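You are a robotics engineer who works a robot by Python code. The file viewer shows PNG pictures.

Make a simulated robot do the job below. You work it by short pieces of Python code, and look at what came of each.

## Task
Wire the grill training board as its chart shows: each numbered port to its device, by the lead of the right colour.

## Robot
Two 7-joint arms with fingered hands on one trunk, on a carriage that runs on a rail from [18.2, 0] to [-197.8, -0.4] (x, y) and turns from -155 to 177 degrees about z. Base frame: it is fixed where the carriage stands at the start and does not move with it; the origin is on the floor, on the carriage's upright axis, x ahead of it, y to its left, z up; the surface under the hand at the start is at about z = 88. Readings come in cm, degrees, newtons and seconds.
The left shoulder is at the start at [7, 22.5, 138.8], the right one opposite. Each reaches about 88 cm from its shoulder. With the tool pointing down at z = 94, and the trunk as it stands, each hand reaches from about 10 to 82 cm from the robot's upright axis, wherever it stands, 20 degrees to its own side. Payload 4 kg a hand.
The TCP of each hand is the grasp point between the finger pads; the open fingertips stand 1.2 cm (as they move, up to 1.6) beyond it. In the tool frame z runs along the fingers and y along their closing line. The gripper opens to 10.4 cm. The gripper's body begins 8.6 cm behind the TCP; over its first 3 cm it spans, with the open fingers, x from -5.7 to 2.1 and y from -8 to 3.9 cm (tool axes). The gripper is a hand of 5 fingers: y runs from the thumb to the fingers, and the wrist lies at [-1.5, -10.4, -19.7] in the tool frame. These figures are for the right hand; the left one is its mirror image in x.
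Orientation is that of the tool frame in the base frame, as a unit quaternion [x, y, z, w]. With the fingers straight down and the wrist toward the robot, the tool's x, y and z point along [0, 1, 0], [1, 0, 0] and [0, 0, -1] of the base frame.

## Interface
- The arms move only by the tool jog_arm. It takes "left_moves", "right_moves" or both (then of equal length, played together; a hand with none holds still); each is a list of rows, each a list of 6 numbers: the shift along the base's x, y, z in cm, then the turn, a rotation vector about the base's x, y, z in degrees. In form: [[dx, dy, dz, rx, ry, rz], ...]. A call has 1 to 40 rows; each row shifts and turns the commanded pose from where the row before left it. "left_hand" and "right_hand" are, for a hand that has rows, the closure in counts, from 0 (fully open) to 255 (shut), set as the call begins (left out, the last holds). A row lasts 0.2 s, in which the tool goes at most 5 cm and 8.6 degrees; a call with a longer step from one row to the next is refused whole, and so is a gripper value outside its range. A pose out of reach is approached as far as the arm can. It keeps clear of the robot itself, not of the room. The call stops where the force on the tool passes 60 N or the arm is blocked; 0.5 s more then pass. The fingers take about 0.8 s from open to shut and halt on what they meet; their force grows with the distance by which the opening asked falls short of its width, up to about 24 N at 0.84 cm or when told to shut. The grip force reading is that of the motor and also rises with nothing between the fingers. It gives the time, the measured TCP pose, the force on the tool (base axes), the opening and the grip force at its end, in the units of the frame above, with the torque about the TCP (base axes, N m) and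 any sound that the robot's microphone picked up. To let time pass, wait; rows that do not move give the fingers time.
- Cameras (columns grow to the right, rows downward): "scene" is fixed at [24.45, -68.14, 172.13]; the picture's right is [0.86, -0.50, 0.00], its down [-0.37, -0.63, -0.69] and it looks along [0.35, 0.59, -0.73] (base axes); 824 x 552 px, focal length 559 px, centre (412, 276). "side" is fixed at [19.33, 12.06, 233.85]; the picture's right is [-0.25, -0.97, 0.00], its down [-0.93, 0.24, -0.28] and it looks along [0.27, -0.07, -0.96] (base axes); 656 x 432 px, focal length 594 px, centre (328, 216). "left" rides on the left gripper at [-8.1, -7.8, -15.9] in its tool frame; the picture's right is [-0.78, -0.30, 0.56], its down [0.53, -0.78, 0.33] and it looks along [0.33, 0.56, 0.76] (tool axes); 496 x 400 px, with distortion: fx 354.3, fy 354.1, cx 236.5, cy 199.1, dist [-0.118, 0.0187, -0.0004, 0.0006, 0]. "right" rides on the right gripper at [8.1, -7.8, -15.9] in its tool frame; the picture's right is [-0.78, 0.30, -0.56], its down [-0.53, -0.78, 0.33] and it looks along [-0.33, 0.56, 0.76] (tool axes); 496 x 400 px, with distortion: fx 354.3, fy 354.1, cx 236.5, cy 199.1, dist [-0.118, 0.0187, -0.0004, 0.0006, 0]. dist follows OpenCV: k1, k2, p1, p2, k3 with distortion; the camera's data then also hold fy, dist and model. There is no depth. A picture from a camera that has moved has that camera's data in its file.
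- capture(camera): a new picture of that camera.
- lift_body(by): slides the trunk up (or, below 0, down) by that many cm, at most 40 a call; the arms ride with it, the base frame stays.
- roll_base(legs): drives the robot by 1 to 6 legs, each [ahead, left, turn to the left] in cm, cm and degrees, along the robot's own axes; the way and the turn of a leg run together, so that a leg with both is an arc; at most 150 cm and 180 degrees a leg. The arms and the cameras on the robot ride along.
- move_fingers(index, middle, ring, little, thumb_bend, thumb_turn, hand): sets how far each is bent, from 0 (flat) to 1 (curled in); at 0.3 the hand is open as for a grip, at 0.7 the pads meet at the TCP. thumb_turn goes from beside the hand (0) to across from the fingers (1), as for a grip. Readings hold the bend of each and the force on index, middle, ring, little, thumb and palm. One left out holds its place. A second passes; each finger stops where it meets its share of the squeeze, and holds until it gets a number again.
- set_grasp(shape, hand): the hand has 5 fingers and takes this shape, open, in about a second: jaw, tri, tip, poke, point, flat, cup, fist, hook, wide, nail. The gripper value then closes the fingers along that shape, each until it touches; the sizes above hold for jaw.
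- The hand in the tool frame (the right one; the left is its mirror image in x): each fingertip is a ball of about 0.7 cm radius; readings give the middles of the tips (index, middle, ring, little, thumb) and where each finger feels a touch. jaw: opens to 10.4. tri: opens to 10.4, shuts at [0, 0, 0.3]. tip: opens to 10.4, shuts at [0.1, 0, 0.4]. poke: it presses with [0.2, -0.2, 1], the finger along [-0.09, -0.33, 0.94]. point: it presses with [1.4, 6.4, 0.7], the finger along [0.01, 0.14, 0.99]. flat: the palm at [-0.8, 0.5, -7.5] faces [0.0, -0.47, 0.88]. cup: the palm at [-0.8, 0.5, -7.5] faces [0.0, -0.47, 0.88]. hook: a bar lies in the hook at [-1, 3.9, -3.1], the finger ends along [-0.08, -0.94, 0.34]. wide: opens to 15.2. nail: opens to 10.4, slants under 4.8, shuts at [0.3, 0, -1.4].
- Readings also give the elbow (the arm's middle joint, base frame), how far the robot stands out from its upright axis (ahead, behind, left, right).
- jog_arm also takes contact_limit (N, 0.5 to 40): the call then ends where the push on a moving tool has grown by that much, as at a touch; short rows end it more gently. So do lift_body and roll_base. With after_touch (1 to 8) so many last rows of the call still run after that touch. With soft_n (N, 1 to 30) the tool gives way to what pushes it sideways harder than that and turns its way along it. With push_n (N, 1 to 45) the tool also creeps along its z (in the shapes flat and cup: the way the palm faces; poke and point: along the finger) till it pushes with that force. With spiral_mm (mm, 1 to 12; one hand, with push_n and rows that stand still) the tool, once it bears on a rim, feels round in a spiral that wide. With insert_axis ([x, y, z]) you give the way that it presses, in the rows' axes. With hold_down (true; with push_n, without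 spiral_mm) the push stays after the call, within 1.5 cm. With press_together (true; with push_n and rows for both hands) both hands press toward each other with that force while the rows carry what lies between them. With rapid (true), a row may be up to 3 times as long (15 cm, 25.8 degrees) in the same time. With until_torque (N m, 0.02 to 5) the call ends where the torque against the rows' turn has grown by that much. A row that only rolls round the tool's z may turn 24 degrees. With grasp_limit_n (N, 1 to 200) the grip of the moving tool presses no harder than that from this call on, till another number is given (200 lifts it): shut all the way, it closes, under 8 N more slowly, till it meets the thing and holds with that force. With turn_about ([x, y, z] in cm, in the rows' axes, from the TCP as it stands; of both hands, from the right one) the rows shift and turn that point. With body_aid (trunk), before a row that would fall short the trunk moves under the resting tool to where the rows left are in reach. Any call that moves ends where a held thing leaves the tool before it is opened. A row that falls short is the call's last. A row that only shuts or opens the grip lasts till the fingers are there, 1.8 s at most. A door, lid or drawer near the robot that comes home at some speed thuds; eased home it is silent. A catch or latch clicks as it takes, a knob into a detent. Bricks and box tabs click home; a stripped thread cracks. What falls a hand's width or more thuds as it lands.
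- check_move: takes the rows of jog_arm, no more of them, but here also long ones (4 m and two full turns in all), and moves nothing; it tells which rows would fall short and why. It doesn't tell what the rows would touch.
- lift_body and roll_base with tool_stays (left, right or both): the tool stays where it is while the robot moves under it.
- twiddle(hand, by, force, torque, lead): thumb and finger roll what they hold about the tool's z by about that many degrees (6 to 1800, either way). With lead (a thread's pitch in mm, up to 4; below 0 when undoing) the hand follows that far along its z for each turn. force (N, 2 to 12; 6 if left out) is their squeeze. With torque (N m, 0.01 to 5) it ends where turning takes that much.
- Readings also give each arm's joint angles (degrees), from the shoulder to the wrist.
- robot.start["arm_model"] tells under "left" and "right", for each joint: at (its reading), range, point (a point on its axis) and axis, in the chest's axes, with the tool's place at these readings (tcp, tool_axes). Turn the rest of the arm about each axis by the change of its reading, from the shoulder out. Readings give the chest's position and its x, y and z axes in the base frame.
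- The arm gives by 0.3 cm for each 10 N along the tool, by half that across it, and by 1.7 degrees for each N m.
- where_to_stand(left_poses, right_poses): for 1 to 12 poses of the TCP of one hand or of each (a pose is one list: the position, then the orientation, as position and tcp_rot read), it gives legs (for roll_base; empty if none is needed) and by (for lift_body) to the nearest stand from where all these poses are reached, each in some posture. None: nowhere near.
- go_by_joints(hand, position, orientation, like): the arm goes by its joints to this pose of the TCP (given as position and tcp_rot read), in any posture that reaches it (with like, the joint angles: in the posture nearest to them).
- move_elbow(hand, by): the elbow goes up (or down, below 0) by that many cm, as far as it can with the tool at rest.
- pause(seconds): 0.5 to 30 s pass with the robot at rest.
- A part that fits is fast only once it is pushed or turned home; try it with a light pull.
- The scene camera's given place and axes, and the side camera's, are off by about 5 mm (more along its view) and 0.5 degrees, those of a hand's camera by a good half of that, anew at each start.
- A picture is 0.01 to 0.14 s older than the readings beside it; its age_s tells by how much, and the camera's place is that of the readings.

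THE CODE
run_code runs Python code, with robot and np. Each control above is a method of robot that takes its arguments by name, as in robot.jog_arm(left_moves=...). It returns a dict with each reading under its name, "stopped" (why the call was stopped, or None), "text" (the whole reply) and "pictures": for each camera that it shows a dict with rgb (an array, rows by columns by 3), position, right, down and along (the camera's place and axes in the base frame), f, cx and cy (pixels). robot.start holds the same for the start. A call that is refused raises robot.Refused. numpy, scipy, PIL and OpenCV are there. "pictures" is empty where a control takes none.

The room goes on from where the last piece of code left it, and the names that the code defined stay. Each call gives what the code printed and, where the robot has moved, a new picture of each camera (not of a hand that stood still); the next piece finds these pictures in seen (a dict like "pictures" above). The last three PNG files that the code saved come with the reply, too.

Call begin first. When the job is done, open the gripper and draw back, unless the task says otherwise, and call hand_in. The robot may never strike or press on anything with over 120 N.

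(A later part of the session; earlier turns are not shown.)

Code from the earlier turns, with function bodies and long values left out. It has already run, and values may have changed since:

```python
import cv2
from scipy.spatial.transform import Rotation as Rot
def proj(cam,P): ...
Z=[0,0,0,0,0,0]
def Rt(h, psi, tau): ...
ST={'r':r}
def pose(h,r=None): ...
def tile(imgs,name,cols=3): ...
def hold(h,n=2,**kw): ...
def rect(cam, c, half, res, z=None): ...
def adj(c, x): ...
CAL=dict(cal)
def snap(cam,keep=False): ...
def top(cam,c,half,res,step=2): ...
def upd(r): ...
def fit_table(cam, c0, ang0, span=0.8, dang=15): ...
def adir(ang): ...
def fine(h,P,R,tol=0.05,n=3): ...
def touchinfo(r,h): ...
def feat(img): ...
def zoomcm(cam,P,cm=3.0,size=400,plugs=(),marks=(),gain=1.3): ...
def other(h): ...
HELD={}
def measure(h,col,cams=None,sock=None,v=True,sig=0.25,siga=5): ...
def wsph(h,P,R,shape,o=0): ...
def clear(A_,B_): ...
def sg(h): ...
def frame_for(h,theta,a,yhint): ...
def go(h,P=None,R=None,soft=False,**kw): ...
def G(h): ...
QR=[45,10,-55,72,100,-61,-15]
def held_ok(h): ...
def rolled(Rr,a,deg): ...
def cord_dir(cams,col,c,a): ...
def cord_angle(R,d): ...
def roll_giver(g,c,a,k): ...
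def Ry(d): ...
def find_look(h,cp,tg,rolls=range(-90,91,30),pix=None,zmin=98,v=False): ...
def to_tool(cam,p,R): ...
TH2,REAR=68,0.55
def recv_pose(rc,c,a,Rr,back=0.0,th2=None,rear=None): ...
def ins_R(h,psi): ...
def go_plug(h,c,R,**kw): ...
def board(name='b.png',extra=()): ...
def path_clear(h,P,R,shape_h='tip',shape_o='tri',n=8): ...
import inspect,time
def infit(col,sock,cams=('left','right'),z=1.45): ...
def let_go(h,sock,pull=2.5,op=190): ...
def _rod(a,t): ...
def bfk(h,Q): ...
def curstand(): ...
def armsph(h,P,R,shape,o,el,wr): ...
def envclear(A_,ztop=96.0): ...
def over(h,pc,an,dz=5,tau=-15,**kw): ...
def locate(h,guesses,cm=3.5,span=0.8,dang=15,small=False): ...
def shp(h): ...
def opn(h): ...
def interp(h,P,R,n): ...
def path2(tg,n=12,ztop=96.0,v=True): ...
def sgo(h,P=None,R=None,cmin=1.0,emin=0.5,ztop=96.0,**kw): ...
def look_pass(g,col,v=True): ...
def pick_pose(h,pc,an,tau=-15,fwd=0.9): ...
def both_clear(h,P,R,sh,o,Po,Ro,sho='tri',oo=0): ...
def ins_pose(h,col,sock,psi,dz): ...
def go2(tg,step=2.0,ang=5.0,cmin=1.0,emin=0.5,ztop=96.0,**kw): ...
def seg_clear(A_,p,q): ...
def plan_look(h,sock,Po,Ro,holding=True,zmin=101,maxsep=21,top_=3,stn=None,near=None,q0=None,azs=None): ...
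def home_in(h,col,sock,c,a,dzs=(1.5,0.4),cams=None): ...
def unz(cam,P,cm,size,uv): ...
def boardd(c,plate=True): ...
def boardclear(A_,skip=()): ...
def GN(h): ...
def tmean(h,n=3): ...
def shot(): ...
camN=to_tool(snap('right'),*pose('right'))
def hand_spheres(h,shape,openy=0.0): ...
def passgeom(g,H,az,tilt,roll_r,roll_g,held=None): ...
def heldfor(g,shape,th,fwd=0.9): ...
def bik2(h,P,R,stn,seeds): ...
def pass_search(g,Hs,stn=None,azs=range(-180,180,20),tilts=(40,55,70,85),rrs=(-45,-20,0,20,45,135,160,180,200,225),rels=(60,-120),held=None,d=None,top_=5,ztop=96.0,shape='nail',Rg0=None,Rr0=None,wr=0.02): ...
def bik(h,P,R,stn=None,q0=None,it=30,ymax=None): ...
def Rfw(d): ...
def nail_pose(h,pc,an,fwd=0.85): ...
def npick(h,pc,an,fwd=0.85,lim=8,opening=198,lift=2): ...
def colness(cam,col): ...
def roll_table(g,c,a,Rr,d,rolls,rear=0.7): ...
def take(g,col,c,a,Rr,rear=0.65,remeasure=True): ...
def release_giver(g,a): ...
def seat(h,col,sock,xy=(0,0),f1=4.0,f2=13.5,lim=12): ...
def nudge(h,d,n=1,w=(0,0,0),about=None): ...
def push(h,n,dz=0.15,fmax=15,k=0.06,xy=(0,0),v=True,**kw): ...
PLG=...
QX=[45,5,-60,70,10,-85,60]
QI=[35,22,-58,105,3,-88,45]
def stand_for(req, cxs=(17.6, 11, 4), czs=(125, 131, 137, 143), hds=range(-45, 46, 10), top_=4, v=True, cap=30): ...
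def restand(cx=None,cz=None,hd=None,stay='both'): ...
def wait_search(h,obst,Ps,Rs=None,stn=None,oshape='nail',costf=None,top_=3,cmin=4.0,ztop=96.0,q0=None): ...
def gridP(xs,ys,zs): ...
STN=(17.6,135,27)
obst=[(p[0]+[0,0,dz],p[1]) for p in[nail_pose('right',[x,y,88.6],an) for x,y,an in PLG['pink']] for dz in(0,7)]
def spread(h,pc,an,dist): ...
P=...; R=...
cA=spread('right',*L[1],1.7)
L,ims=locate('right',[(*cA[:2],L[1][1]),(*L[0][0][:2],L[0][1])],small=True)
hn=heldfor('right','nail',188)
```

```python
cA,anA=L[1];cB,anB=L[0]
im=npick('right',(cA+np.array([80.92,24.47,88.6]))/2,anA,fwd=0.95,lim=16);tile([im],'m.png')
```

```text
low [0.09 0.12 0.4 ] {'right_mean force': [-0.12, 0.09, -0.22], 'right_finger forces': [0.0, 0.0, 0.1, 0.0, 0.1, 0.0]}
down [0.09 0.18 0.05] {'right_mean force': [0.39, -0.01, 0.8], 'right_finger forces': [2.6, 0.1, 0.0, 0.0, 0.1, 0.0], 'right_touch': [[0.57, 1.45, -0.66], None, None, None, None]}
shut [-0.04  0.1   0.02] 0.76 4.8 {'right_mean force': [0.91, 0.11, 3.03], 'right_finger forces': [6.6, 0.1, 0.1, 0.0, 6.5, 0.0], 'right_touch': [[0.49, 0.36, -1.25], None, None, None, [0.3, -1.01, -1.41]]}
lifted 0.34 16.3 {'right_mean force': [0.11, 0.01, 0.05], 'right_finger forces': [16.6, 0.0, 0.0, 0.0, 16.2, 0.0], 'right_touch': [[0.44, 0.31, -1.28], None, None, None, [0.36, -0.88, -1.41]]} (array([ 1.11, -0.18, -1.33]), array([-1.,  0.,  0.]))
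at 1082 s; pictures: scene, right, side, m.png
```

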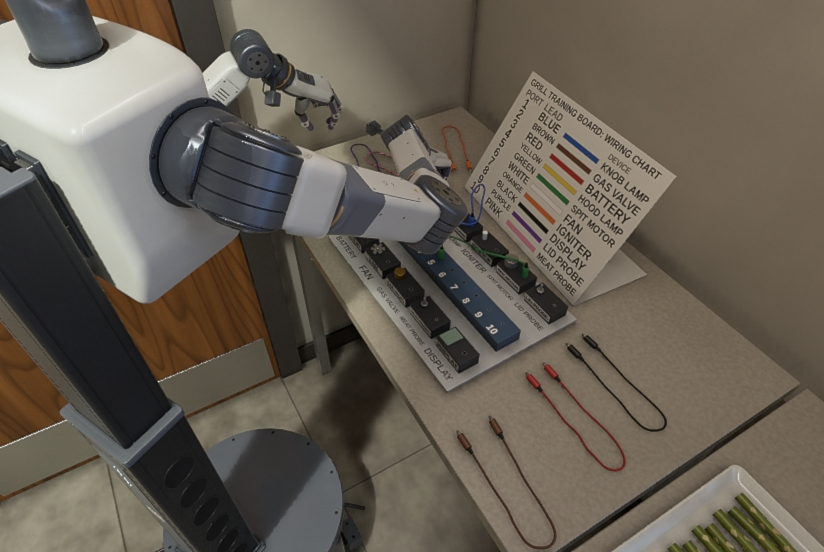

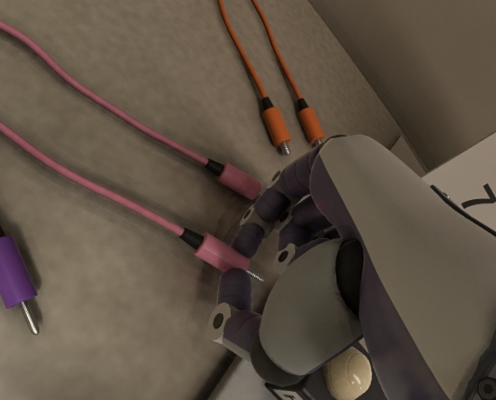

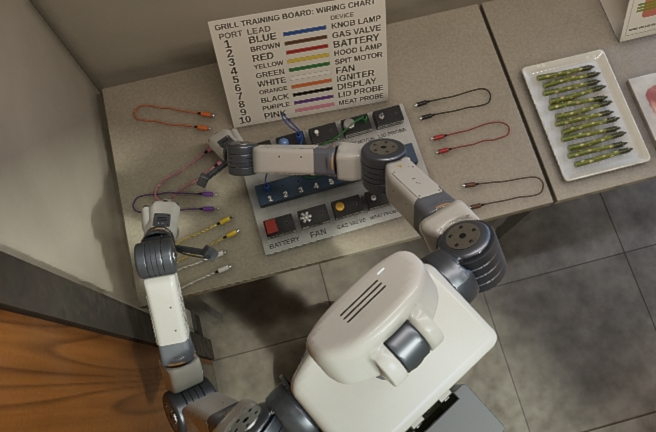

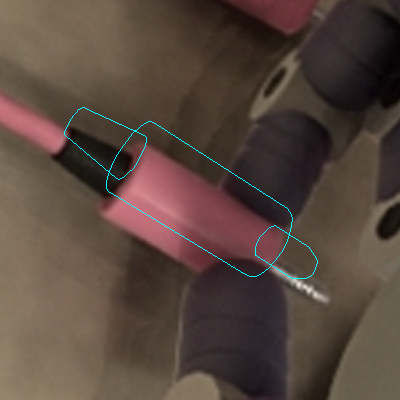

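```python
def GTh(h): return np.array([0.1*sg(h),0.1,0.3])
def recv_pose(rc,c,a,Rr,back=0.0,th2=None,rear=None):
    R=frame_for(rc,th2 or TH2,a,Rr[:,1]);return c-((REAR if rear is None else rear)+back)*a-R@GTh(rc),R
def offer(g,col,l,off=6,via=None):
    rc=other(g);a,Pg,Rg,Pr,Rr=passgeom(g,*l)
    p=pose(g)[0]
    if p[2]<Pg[2]-2: sgo(g,[p[0],p[1],max(p[2],min(Pg[2],p[2]+5))],None,step=1.5,v=False,ztop=92)
    sgo(g,Pg,Rg,step=2,ang=5,ztop=94);held_ok(g)
    if via is not None: sgo(rc,Pr-12*Rr[:,2]+via,Rr,v=False,**{rc+'_hand':183})
    sgo(rc,Pr-off*Rr[:,2],Rr,**{rc+'_hand':183})
    c,a,d,ims=look_pass(g,col);tile(ims,'m.png')
    roll_table(g,c,a,Rr,d,range(-20,21,10),0.6)
    return c,a,Rr
out=pass_search('right',[(78,30,95.5)],azs=range(-90,-39,10),tilts=(55,62,70),rrs=(10,20,30,45),rels=(-126,),held=hn,d=[-0.4,0.8,-0.45],top_=3)
c,a,Rr=offer('right','pink',out[0][1],via=np.zeros(3))
```

```text
2.3 (array([78. , 30. , 95.5]), -60, 62, 30, 156) marg 31 env 4.0 ley 36 cord -22 far 3.0 rot 54 61 [ 60.   8. -60.  34.  85. -57.  13.] [ 29.  11. -30.  69.  67. -26. -14.]
2.4 (array([78. , 30. , 95.5]), -60, 70, 30, 156) marg 30 env 5.1 ley 36 cord -20 far 3.0 rot 49 69 [ 62.   7. -65.  37.  78. -58.  22.] [ 28.  10. -29.  64.  90. -24. -32.]
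2.4 (array([78. , 30. , 95.5]), -50, 70, 45, 171) marg 27 env 5.1 ley 31 cord -23 far 3.0 rot 50 69 [ 56.  14. -63.  51.  72. -48.  19.] [ 21.   4. -19.  65. 106. -22. -68.]
path: hands 5.7 (end 5.9) | right marg 37 ely -11 env [ 1.3  1.   4.1 25.6]
path: hands 5.9 (end 12.3) | right marg 28 ely -5 env [ 5.7  3.1  6.6 23.6]
right p [77.93 29.45 93.59] z [-0.57  0.17 -0.81] y [ 0.69  0.62 -0.36] F [-0.3, -1.6, 0.2] w 0.31 gf 16.1 q [58.2, 4.5, -50.2, 35.2, 67.5, -61.5, 14.6] elb [60.6, -4.39, 118.12] stop: None
right gf 15.5 touch [[0.32, 0.29, -1.15], None, None, None, [0.19, -0.92, -1.27]]
path: hands 8.7 (end 8.7) | left marg 30 ely 39 env [14.5 17.5 25.7  4.1]
path: hands 4.4 (end 4.4) | left marg 33 ely 36 env [10.2 13.4 20.2  3.5]
left p [ 74.52  33.43 100.31] z [ 0.49 -0.48 -0.72] y [0.87 0.23 0.44] F [0.7, 0.2, -0.4] w 3.0 gf 0.1 q [24.4, 12.5, -20.5, 80.9, 59.5, -37.0, -7.8] elb [24.29, 36.29, 105.65] stop: None
meas tip [79.01 27.77 94.14] axis [ 0.49 -0.72 -0.49]  [[21.5, 6.0, 3.7], [11.4, 2.7, 2.0]] nref [0, 0] tool [ 1.18 -0.72 -1.34] [-1.    0.07 -0.  ] gf 16.5
c [77.69 29.71 95.47] cord [-0.59  0.51  0.63] 1.63 angle to rear 15
-20 clr 0.15 cord -44 167 marg 27 | -10 clr 0.14 cord -40 170 marg 29 | 0 clr 0.06 cord -30 172 marg 30 | 10 clr -0.02 cord -13 173 marg 33 | 20 clr -0.10 cord 10 173 marg 32 |
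at 1094 s; pictures: scene, right, left, side, m.png
```

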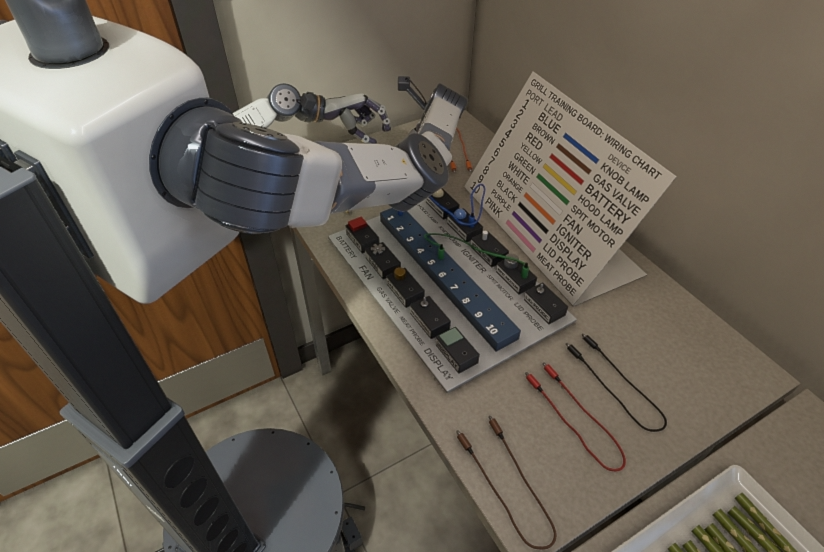

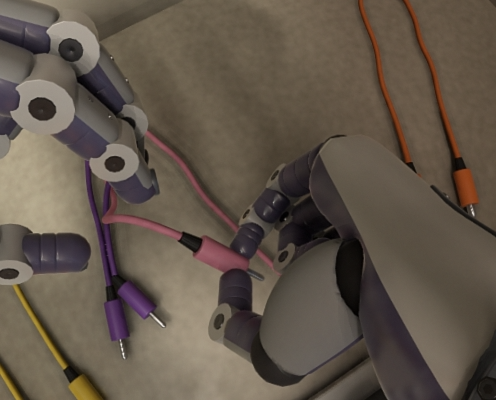

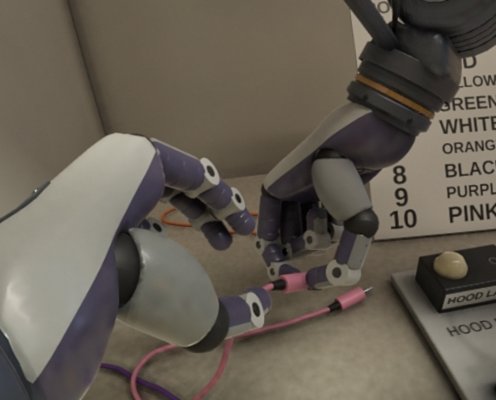

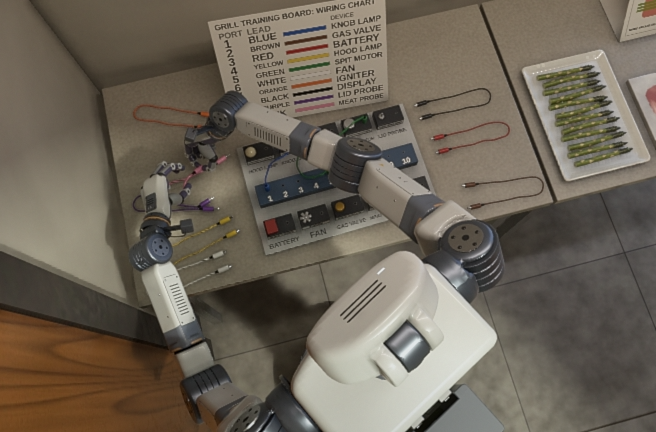

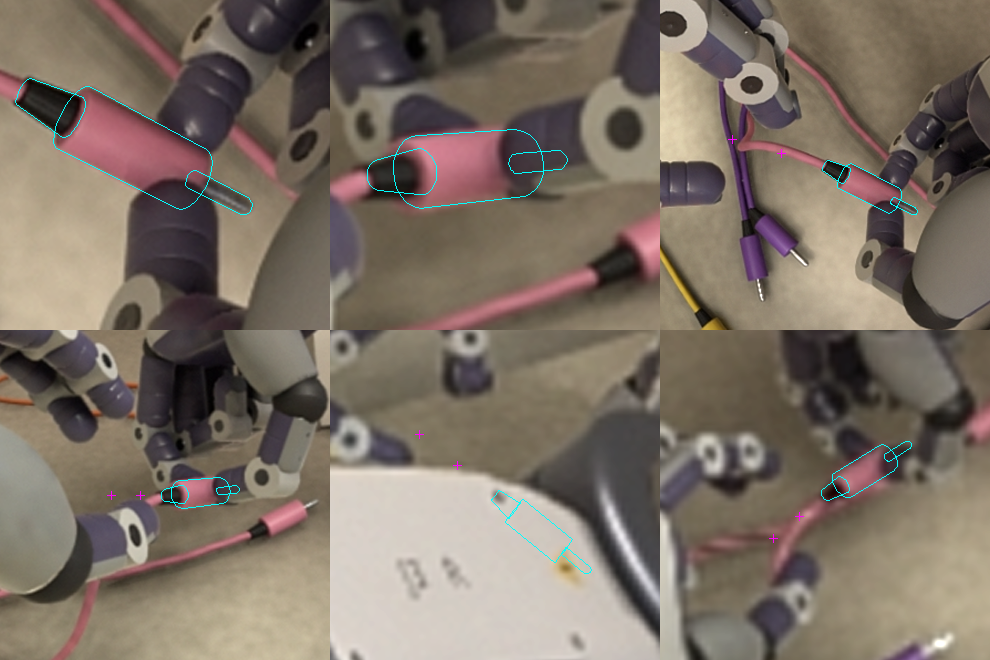

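```python
ok,c,a,ims=take('right','pink',c,a,rolled(Rr,a,-10),0.58);print(ok);tile(ims,'m.png')
```

```text
meas tip [79.   27.81 94.04] axis [ 0.5  -0.72 -0.49]  [[21.9, 6.3, 3.7], [12.9, 1.2, 2.0]] nref [0, 0] tool [ 1.16 -0.67 -1.25] [-1.    0.07 -0.  ] gf 15.9
moved [-0.02  0.03 -0.11]
clr 0.08
closed [5.0, 3.3, 0.1, 0.0, 4.7, 0.0] [[-0.62, 0.46, 0.54], [0.55, 0.49, 0.27], None, None, [-0.06, -0.6, 0.31]] giver [17.4, 0.0, 0.0, 0.0, 17.1, 0.0] [[0.19, 0.16, -1.17], None, None, None, [0.19, -0.91, -1.27]]
True
at 1104 s; pictures: scene, left, side, m.png
```

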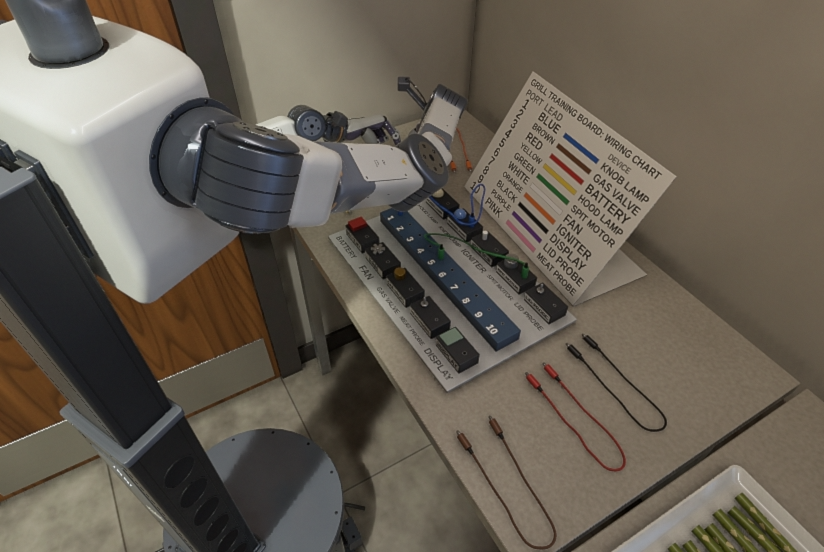

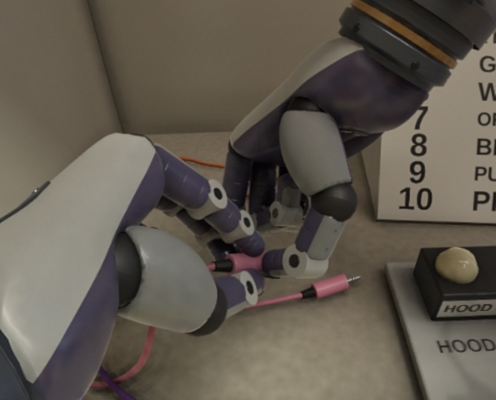

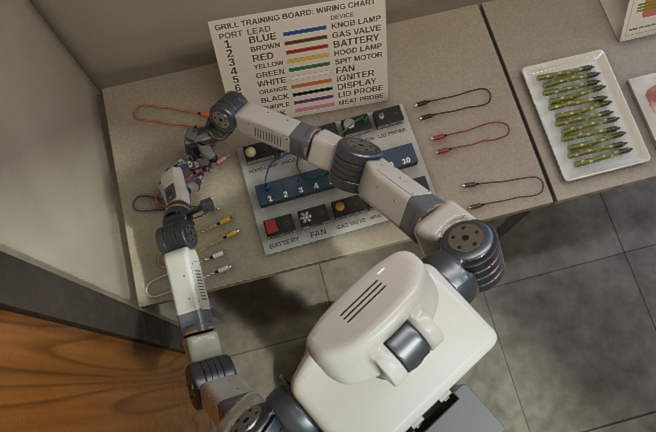

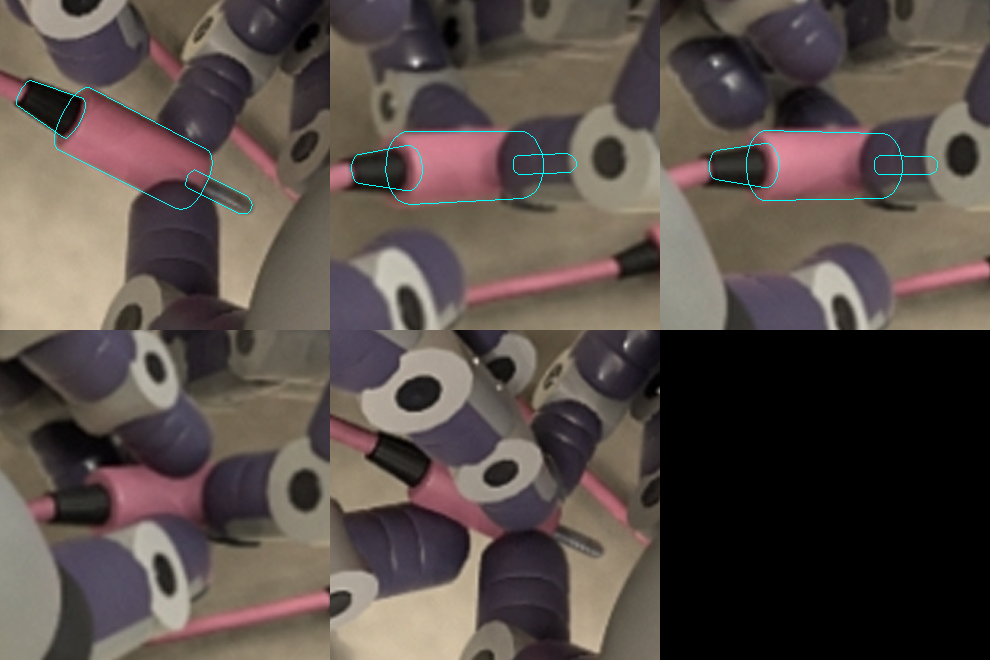

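```python
release_giver('right',a)
c,a,tip,ims=measure('left','pink',['left','right'])
cam=snap('left');cB,anB,sc=fit_table(cam,np.array([84.5,25.5,88.6]),-62,2.0,20);print(cB,anB,sc)
ims.append(zoomcm(cam,cB,4,330,[(cB,adir(anB),True)]));tile(ims,'m.png')
Pn,Rn_=nail_pose('right',cB,anB,0.95);print(boardclear(wsph('right',Pn,Rn_,'nail',1.0),skip=['table']))
pl=pose('left')[0]
w=wait_search('left',[(Pn+[0,0,dz],Rn_) for dz in(0,3,6)],gridP((66,69,72,75,78),(30,33,36,39,42),(93,95,98)),costf=lambda P,R:0.4*np.linalg.norm(P-pl),cmin=3,top_=5)
```

```text
released 4.3 [2.9, 2.1, 0.0, 0.1, 4.4, 0.1] [[-0.46, 0.33, 0.64], [0.5, 0.36, 0.29], None, None, [0.07, -0.61, 0.29]]
held 4.0 [2.9, 2.1, 0.0, 0.0, 4.4, 0.0] [[-0.52, 0.26, 0.61], [0.49, 0.39, 0.32], None, None, [0.0, -0.66, 0.33]]
meas tip [78.91 27.89 93.81] axis [ 0.52 -0.67 -0.53]  [[7.5, 1.2, 2.4], [11.5, 7.4, 1.7]] nref [0, 0] tool [-0.38 -0.23  0.87] [-0.32  0.02  0.95] gf 5.3
[82.67 24.67 88.6 ] -42.299512414204855 119.47319030761719
[('plate', -0.14), ('hood', 1.44)]
0.5 [78. 30. 95.] z [ 0.48 -0.44 -0.76] marg 32 env 5.4 clr 3.8 [ 28.   9. -32.  72.  38. -27.  21.] [ 27.  35. 106.]
1.0 [78. 30. 98.] z [ 0.48 -0.44 -0.76] marg 33 env 8.4 clr 3.6 [ 29.  10. -31.  77.  35. -32.  24.] [ 27.  35. 106.]
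1.0 [75. 30. 95.] z [ 0.48 -0.44 -0.76] marg 35 env 5.4 clr 5.1 [ 23.  12. -31.  79.  36. -30.  22.] [ 24.  35. 105.]
1.1 [78. 33. 95.] z [ 0.48 -0.44 -0.76] marg 35 env 5.4 clr 5.9 [ 31.  12. -33.  70.  45. -26.  16.] [ 27.  37. 107.]
1.2 [78. 30. 93.] z [ 0.48 -0.44 -0.76] marg 32 env 3.4 clr 4.0 [ 29.   9. -34.  68.  41. -24.  18.] [ 27.  35. 106.]
at 1109 s; pictures: scene, right, side, m.png
```

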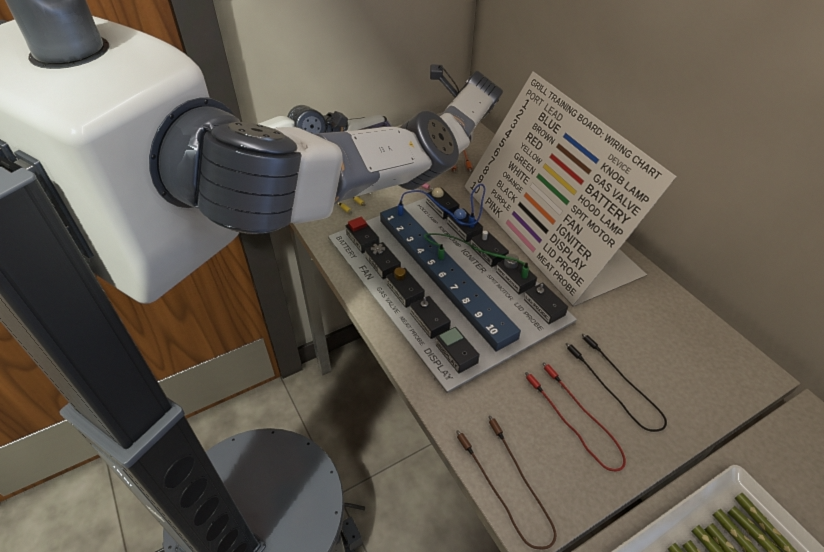

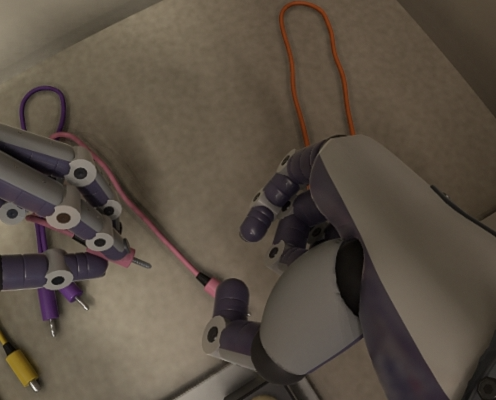

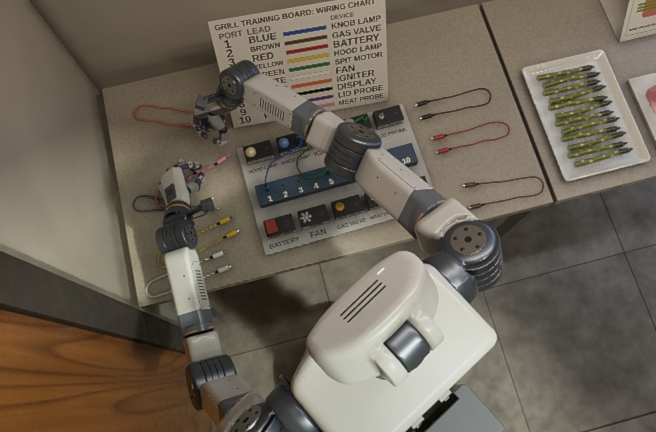

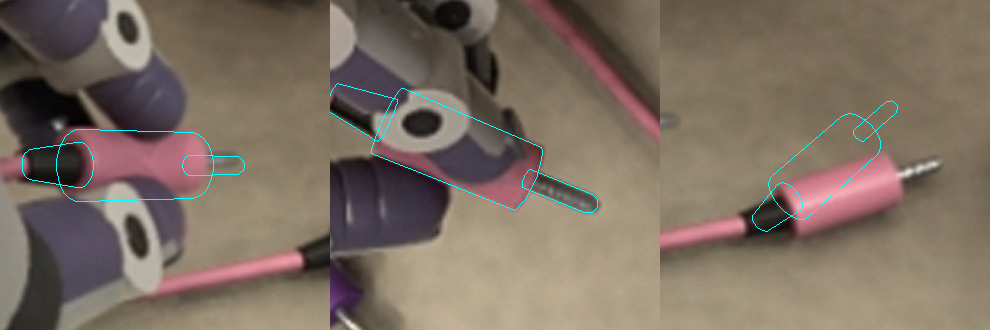

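```python
def find_plug(cam,col,x,y,an,span=3.5,dang=50,z=88.6):
    res=0.08;half=span+2.5;m=colness(cam,col);c2=dict(cam);c2['rgb']=m.astype(np.float32)
    im,xs,ys=rect(c2,np.array([x,y,z]),half,res);best=None;g=np.arange(-24,25)*res
    X,Y=np.meshgrid(-g,-g,indexing='ij')
    for t in np.arange(an-dang,an+dang+1,8):
        a=adir(t);u=X*a[0]+Y*a[1];v=-X*a[1]+Y*a[0]
        K=((abs(u)<1.25)&(abs(v)<0.55)).astype(np.float32);O=((abs(u)<1.8)&(abs(v)<1.4)&~((abs(u)<1.5)&(abs(v)<0.95))).astype(np.float32)
        s_=cv2.filter2D(im,-1,K/K.sum()-0.7*O/O.sum());k=int(2.5/res);s_=s_[k:-k,k:-k];i,j=np.unravel_index(s_.argmax(),s_.shape)
        if best is None or s_[i,j]>best[0]: best=(s_[i,j],xs[i+k],ys[j+k],t)
    return fit_table(cam,np.array([best[1],best[2],z]),best[3],0.5,15)
cB,anB,sc=find_plug(cam,'pink',83,25,-62);print(cB,anB,sc)
tile([zoomcm(cam,cB,4,330,[(cB,adir(anB),True)])],'m.png')
for dy in(0,1,2):
    Pn,Rn_=nail_pose('right',cB+[0,dy,0],anB,0.95);print(boardclear(wsph('right',Pn,Rn_,'nail',1.0),skip=['table']))
```

```text
[81.89 24.31 88.6 ] -66.2731680401318 205.365966796875
[('plate', 0.42), ('hood', 1.08)]
[('plate', 1.3), ('hood', 1.89)]
[('plate', 2.24), ('hood', 2.8)]
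at 1109 s; pictures: m.png
```

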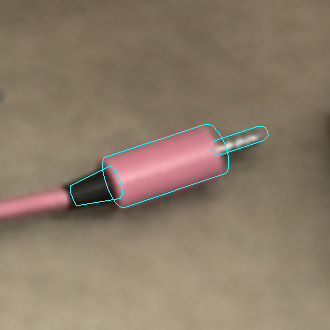

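```python
sgo('left',[77.5,33,95.2],None,step=1)
def grab(h,col,x,y,an,fwd=0.95,lim=16,span=2.5,z=88.6,hover=True,dry=False):
    P,R=nail_pose(h,[x,y,z],an,fwd)
    if hover: sgo(h,P+[0,0,6.5]+adir(an)*1.0,R,ztop=93,v=False,**{h+'_hand':198})
    cam=snap(h);c,an,sc=find_plug(cam,col,x,y,an,span,z=z);im=zoomcm(cam,c,4,400,[(c,adir(an),col in('purple','pink'))])
    P,R=nail_pose(h,c,an,fwd);bc=boardclear(wsph(h,P,R,'nail',1.0),skip=['table']);print('plug',c,round(an,1),round(sc),bc)
    if dry or sc<190 or bc[0][1]<0.1: tile([im],'m.png');print('NOT PICKED');return c,an
    tile([im,npick(h,c,an,fwd=fwd,lim=lim)],'m.png');return c,an
grab('right','pink',*cB[:2],anB)
```

```text
path: hands 6.1 (end 7.5) | left marg 33 ely 37 env [ 5.8 10.1 15.   8.1]
left p [77.48 32.81 95.16] z [ 0.48 -0.44 -0.76] y [0.87 0.37 0.33] F [0.4, -0.3, -1.0] w 0.45 gf 5.7 q [29.2, 12.0, -31.4, 71.1, 44.8, -27.5, 15.0] elb [26.96, 36.73, 106.91] stop: None
path: hands 4.6 (end 4.6) | right marg 23 ely -4 env [ 6.5  2.7  2.4 27.2]
plug [81.44 24.3  88.6 ] -67.6 240 [('plate', 0.5), ('hood', 0.74)]
low [-0.    0.01  0.37] {'right_mean force': [0.31, 0.01, 0.12], 'right_finger forces': [0.0, 0.0, 0.0, 0.0, 0.1, 0.0]}
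down [ 0.13 -0.01 -0.01] {'right_mean force': [0.51, -0.24, 0.92], 'right_finger forces': [2.4, 0.0, 0.0, 0.0, 0.8, 0.0], 'right_touch': [[0.68, 1.4, -0.73], None, None, None, [0.25, -1.83, -0.66]]}
shut [ 0.08 -0.05  0.  ] 0.79 5.3 {'right_mean force': [1.14, 0.17, 3.3], 'right_finger forces': [8.0, 0.1, 0.0, 0.0, 6.1, 0.1], 'right_touch': [[0.48, 0.56, -1.16], None, None, None, [0.32, -0.92, -1.33]]}
lifted 0.43 15.5 {'right_mean force': [-0.05, 0.09, 0.0], 'right_finger forces': [16.8, 0.0, 0.1, 0.0, 16.4, 0.0], 'right_touch': [[0.25, 0.27, -1.28], None, None, None, [0.23, -0.88, -1.38]]} (array([ 1.3 , -0.18, -1.33]), array([-1.,  0.,  0.]))
at 1122 s; pictures: scene, right, left, side, m.png
```

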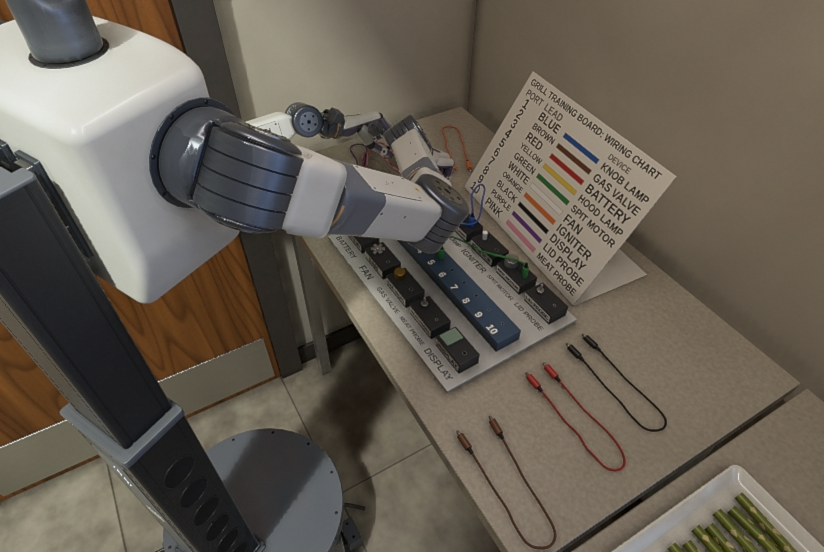

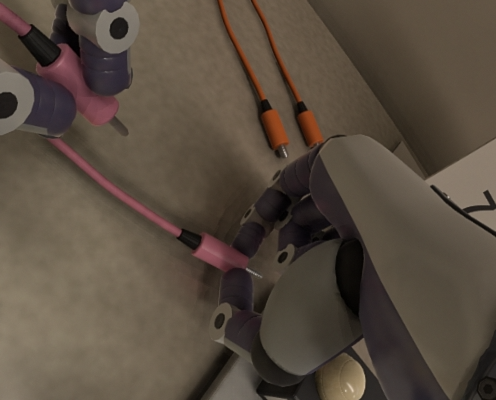

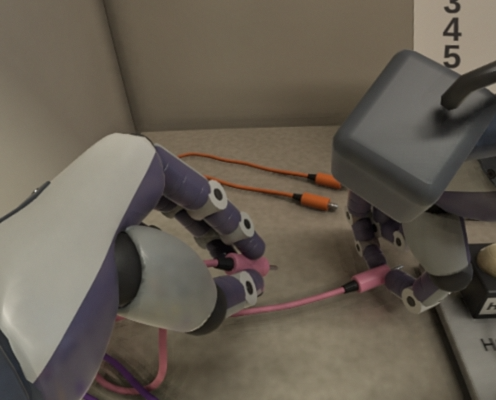

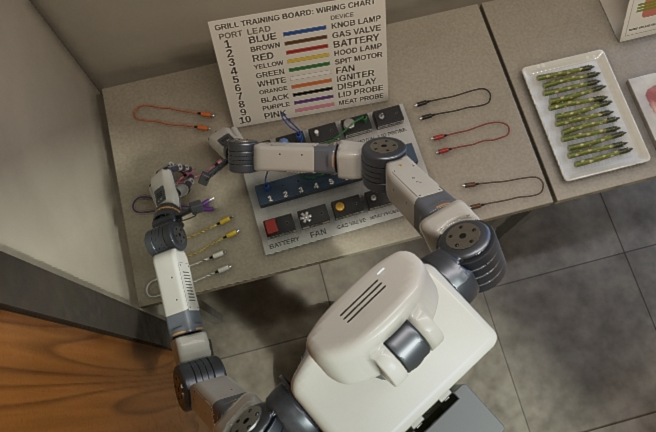

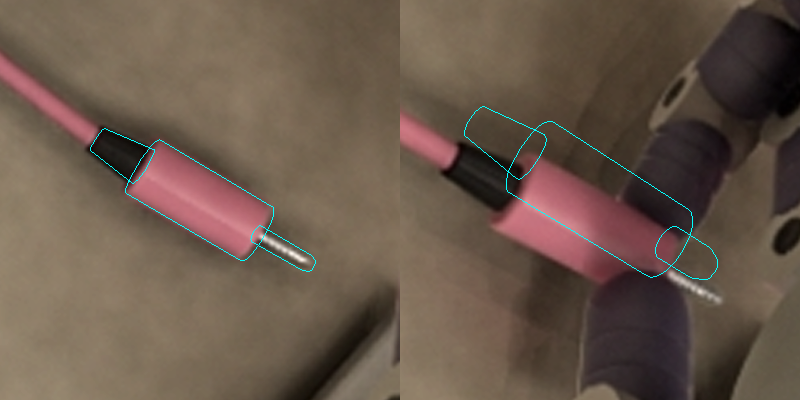

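```python
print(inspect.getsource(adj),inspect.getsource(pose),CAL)
for h in('right','left'):
    raw=robot.capture(camera=h);c0=raw['pictures'][h];print([k for k in raw if 'position' in k]);ct=to_tool(c0,*pose(h));print(h,ct['position'].round(2),ct['along'].round(3),ct['right'].round(3))
    ct=to_tool(snap(h),*pose(h));print('   cal',ct['position'].round(2),ct['along'].round(3),ct['right'].round(3))
print(camN['position'],camN['along'],camN['right'])
tile([zoomcm(snap('left'),np.array([71,39,88.3]),5,450),zoomcm(snap('side'),np.array([71,39,88.3]),12,450)],'m.png')
```

```text
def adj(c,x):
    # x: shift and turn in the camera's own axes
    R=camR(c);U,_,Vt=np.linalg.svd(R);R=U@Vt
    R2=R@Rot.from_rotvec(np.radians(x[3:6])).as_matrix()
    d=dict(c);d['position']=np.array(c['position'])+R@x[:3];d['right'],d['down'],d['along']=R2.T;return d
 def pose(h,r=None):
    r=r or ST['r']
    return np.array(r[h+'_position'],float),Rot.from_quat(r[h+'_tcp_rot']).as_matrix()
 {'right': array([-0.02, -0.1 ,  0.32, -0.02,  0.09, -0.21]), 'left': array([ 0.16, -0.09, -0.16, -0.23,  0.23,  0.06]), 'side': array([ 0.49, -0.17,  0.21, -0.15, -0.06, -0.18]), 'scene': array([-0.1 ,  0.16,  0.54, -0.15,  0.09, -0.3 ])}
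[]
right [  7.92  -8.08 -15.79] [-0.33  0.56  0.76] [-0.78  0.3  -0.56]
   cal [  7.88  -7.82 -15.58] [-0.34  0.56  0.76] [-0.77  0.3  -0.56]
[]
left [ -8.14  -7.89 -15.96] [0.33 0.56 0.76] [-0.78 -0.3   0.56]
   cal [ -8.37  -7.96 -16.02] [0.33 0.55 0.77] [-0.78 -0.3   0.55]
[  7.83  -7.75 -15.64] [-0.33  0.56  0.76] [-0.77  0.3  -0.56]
at 1122 s; pictures: m.png
```

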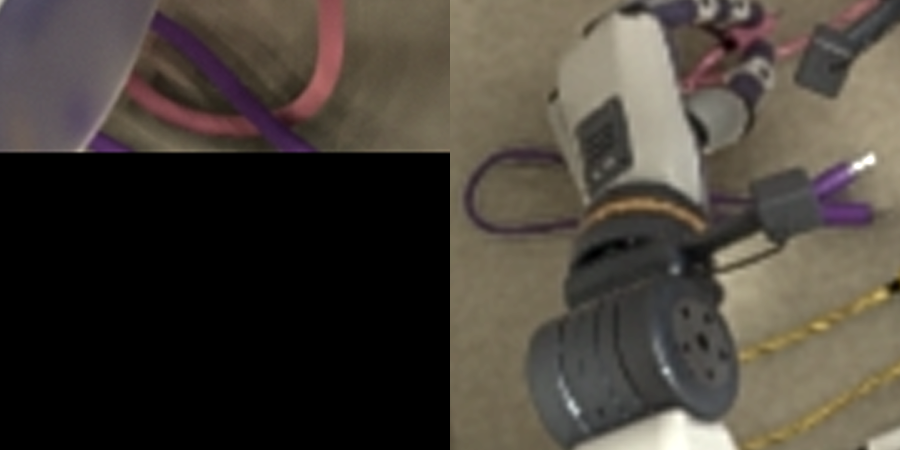

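```python
cam=snap('right');p,R=pose('right');print(proj(cam,p+R@np.array([[1.3,-0.18,-1.33],[0.98,-0.18,-1.33]]).T.T@np.eye(3)) if False else [proj(cam,p+R@np.array(v)).round(1) for v in([1.3,-0.18,-1.33],[0.98,-0.18,-1.33],ST['r']['right_fingertips'][0],ST['r']['right_fingertips'][4])],ST['r']['right_fingertips'])
im0=cv2.resize(cam['rgb'][210:300,180:270],None,fx=5,fy=5,interpolation=cv2.INTER_CUBIC)
go2({'left':(pose('left')[0]+[-1,0,7],None),'right':(pose('right')[0]+[0,0,7],None)},step=1,ztop=93)
tile([im0,zoomcm(snap('left'),np.array([71,39,89]),7,450),zoomcm(snap('right'),np.array([72,39,89]),8,450)],'m.png')
```

```text
[array([224.8, 246.1]), array([229.9, 249.3]), array([244. , 240.5]), array([237.1, 275.5])] [[0.4, 0.68, -1.34], [-0.88, -0.29, -5.81], [-2.54, -0.53, -6.58], [-3.67, -0.57, -6.97], [0.21, -1.26, -1.48]]
path: hands 3.6 (end 3.8) | left marg 36 ely 38 env [ 5.8 12.6 16.3  7.4] | right marg 38 ely -11 env [ 1.4  0.2  3.6 26. ]
left p [ 76.53  33.   102.21] z [ 0.48 -0.44 -0.76] y [0.87 0.37 0.33] F [0.0, -0.1, 0.7] w 0.34 gf 4.4 q [29.4, 13.8, -28.4, 83.6, 37.7, -38.6, 24.6] elb [26.28, 37.79, 106.81] stop: None
right p [82.11 23.15 95.79] z [ 0.  0. -1.] y [0.92 0.38 0.  ] F [-0.7, 0.1, -0.2] w 0.41 gf 15.8 q [54.4, 18.1, -65.3, 72.2, 24.1, -67.8, 57.3] elb [62.17, -12.65, 116.67] stop: None
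at 1126 s; pictures: scene, right, left, side, m.png
```

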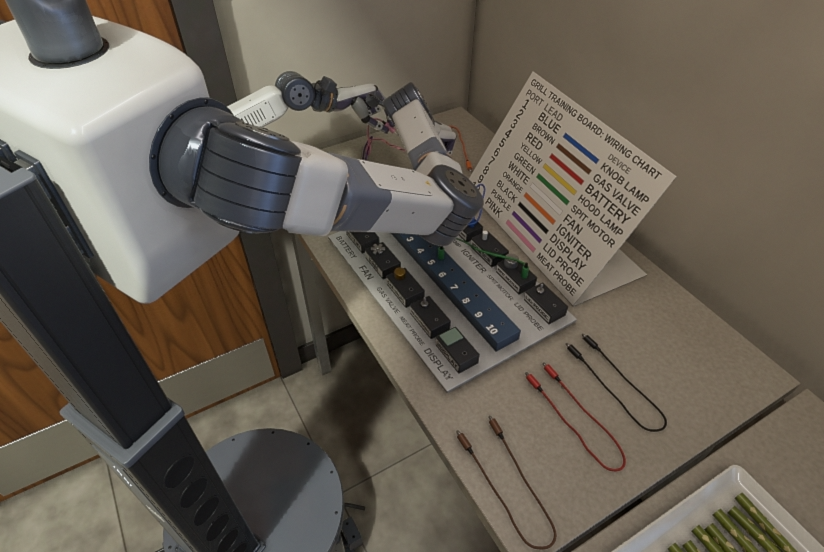

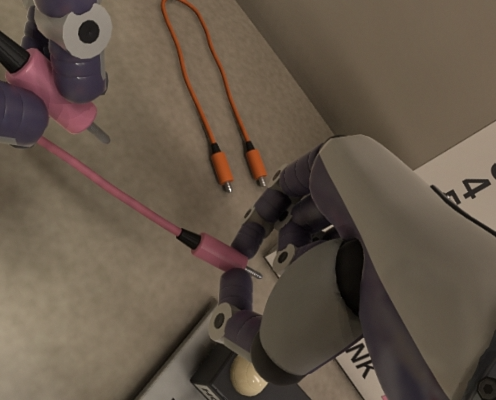

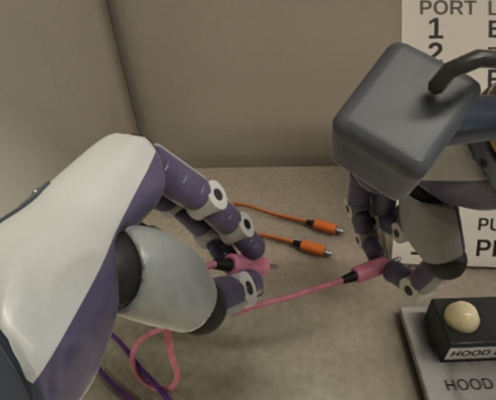

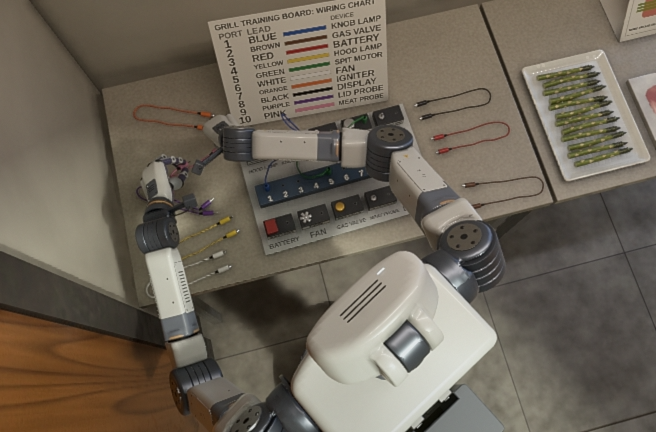

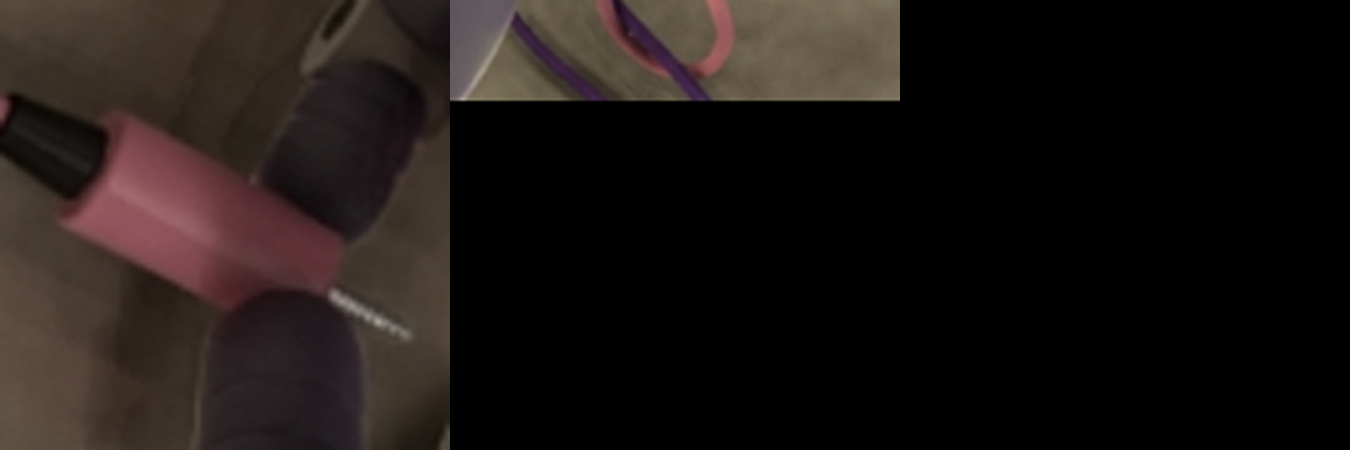

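```python
cam=snap('left');im=cv2.resize(cam['rgb'][300:400,90:210],None,fx=6,fy=6,interpolation=cv2.INTER_CUBIC);tile([np.clip(im*1.6,0,255).astype(np.uint8),zoomcm(snap('scene'),np.array([72,39,92]),10,600,gain=1.5)],'m.png')
```

```text
at 1126 s; pictures: m.png
```

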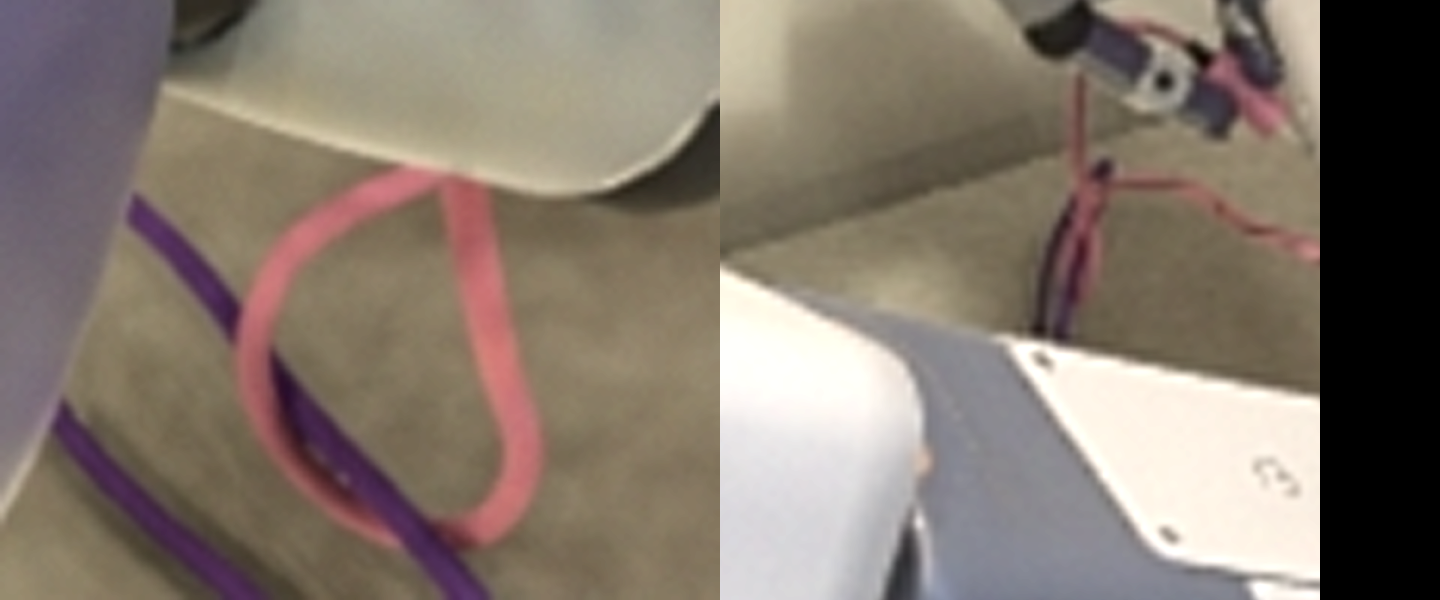

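```python
pl=pose('left')[0]
for (x,y,an) in[(86.5,35,-25),(86.5,33,-30),(86,38,-10)]:
    Pn,Rn_=nail_pose('right',[x,y,88.6],an,0.95);print((x,y,an))
    for stn in[(17.6,135,27),(17.6,135,37)]:
        o=bik('right',[Pn,Pn+[0,0,7]],Rn_,stn);print('  ',stn,o['marg'].round(),o['err'].round(1),o['q'][0].round())
    w=wait_search('left',[(Pn+[0,0,dz],Rn_) for dz in(0,7)],gridP((64,68,72,76),(30,34,38,42),(96,99,102)),stn=(17.6,135,37),costf=lambda P,R:0.3*np.linalg.norm(P-pl),cmin=3,top_=2)
```

```text
(86.5, 35, -25)
   (17.6, 135, 27) [6. 1.] [11.  26.1] [ 66. -12. -64.   8.  90. -32. -48.]
   (17.6, 135, 37) [ 1. 29.] [4.1 0. ] [ 64.  -2. -67.   3.  95. -34. -46.]
1.5 [ 76.  38. 102.] z [ 0.48 -0.44 -0.76] marg 30 env 4.7 clr 4.3 [ 39.   7. -34.  68.  52. -37.   9.] [ 26.  38. 110.]
1.8 [76. 38. 99.] z [ 0.48 -0.44 -0.76] marg 30 env 4.7 clr 5.2 [ 39.   7. -36.  64.  56. -32.   5.] [ 26.  38. 110.]
(86.5, 33, -30)
   (17.6, 135, 27) [ 1. 11.] [44.8  0.9] [ 81. -22. -44.   3. 109. -35. -86.]
   (17.6, 135, 37) [19. 40.] [0. 0.] [ 61.   8. -65.  21.  74. -34. -20.]
1.5 [ 76.  38. 102.] z [ 0.48 -0.44 -0.76] marg 30 env 4.7 clr 5.3 [ 39.   7. -34.  68.  52. -37.   9.] [ 26.  38. 110.]
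1.5 [76. 34. 99.] z [ 0.48 -0.44 -0.76] marg 30 env 7.6 clr 2.7 [ 37.   7. -40.  69.  47. -31.  16.] [ 25.  37. 109.]
(86, 38, -10)
   (17.6, 135, 27) [1. 1.] [29.2 29.2] [ 66. -22. -64.   3. 114. -49. -84.]
   (17.6, 135, 37) [47.  7.] [44.  7.] [ 42.  24. -33.  86.  89. -51. -78.]
1.5 [ 76.  38. 102.] z [ 0.48 -0.44 -0.76] marg 30 env 4.7 clr 3.7 [ 39.   7. -34.  68.  52. -37.   9.] [ 26.  38. 110.]
1.8 [76. 38. 99.] z [ 0.48 -0.44 -0.76] marg 30 env 4.7 clr 4.6 [ 39.   7. -36.  64.  56. -32.   5.] [ 26.  38. 110.]
at 1126 s; pictures: none, as the robot has not moved
```

```python
sgo('left',[73,36,101.5],None,step=1.5)
restand(17.6,130,38)
def lay(h,x,y,an,z=88.6):
    R=nail_pose(h,[x,y,z],an)[1];gc,ga=HELD[h];P=np.array([x,y,z])-R@np.array([gc[0],-0.2,-1.33])
    sgo(h,P+[0,0,4],R,step=1.5,ztop=93,v=False);go(h,P+[0,0,0.7],R,step=0.8,v=False)
    for k in range(8):
        r=upd(robot.jog_arm(**{h+'_moves':[[0,0,-0.15,0,0,0],Z,Z]}))
        if r[h+'_mean force'][2]>1.2: break
    print('laid',pose(h)[0]-P,r[h+'_mean force']);hold(h,5,**{h+'_hand':198});go(h,pose(h)[0]+[0,0,2],None,step=0.7,v=False);go(h,pose(h)[0]+[0,0,4.5],None,step=1.5,v=False)
lay('right',86,33,-33)
cam=snap('right');tile([top(cam,(80,35,88.4),(12,12),0.045,2),top(snap('left'),(80,35,88.4),(12,12),0.045,2)],'m.png')
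```

```text
path: hands 4.0 (end 7.9) | left marg 37 ely 38 env [12.1 13.8 19.5  5.7]
left p [ 73.06  36.   101.7 ] z [ 0.48 -0.44 -0.76] y [0.86 0.37 0.34] F [-0.4, -0.2, -0.3] w 0.41 gf 4.6 q [25.8, 19.9, -27.0, 88.2, 43.1, -37.9, 22.5] elb [22.7, 39.63, 106.95] stop: None
stand [ 17.7 130.   38. ] elbows [23.43, 38.5, 103.98] [66.78, -13.66, 113.54]
path: hands 4.4 (end 4.4) | right marg 38 ely -4 env [ 3.9  5.   5.8 19.4]
laid [0.14 0.08 0.1 ] [-0.31, -0.21, 2.57]
at 1144 s; pictures: scene, right, left, side, m.png
```

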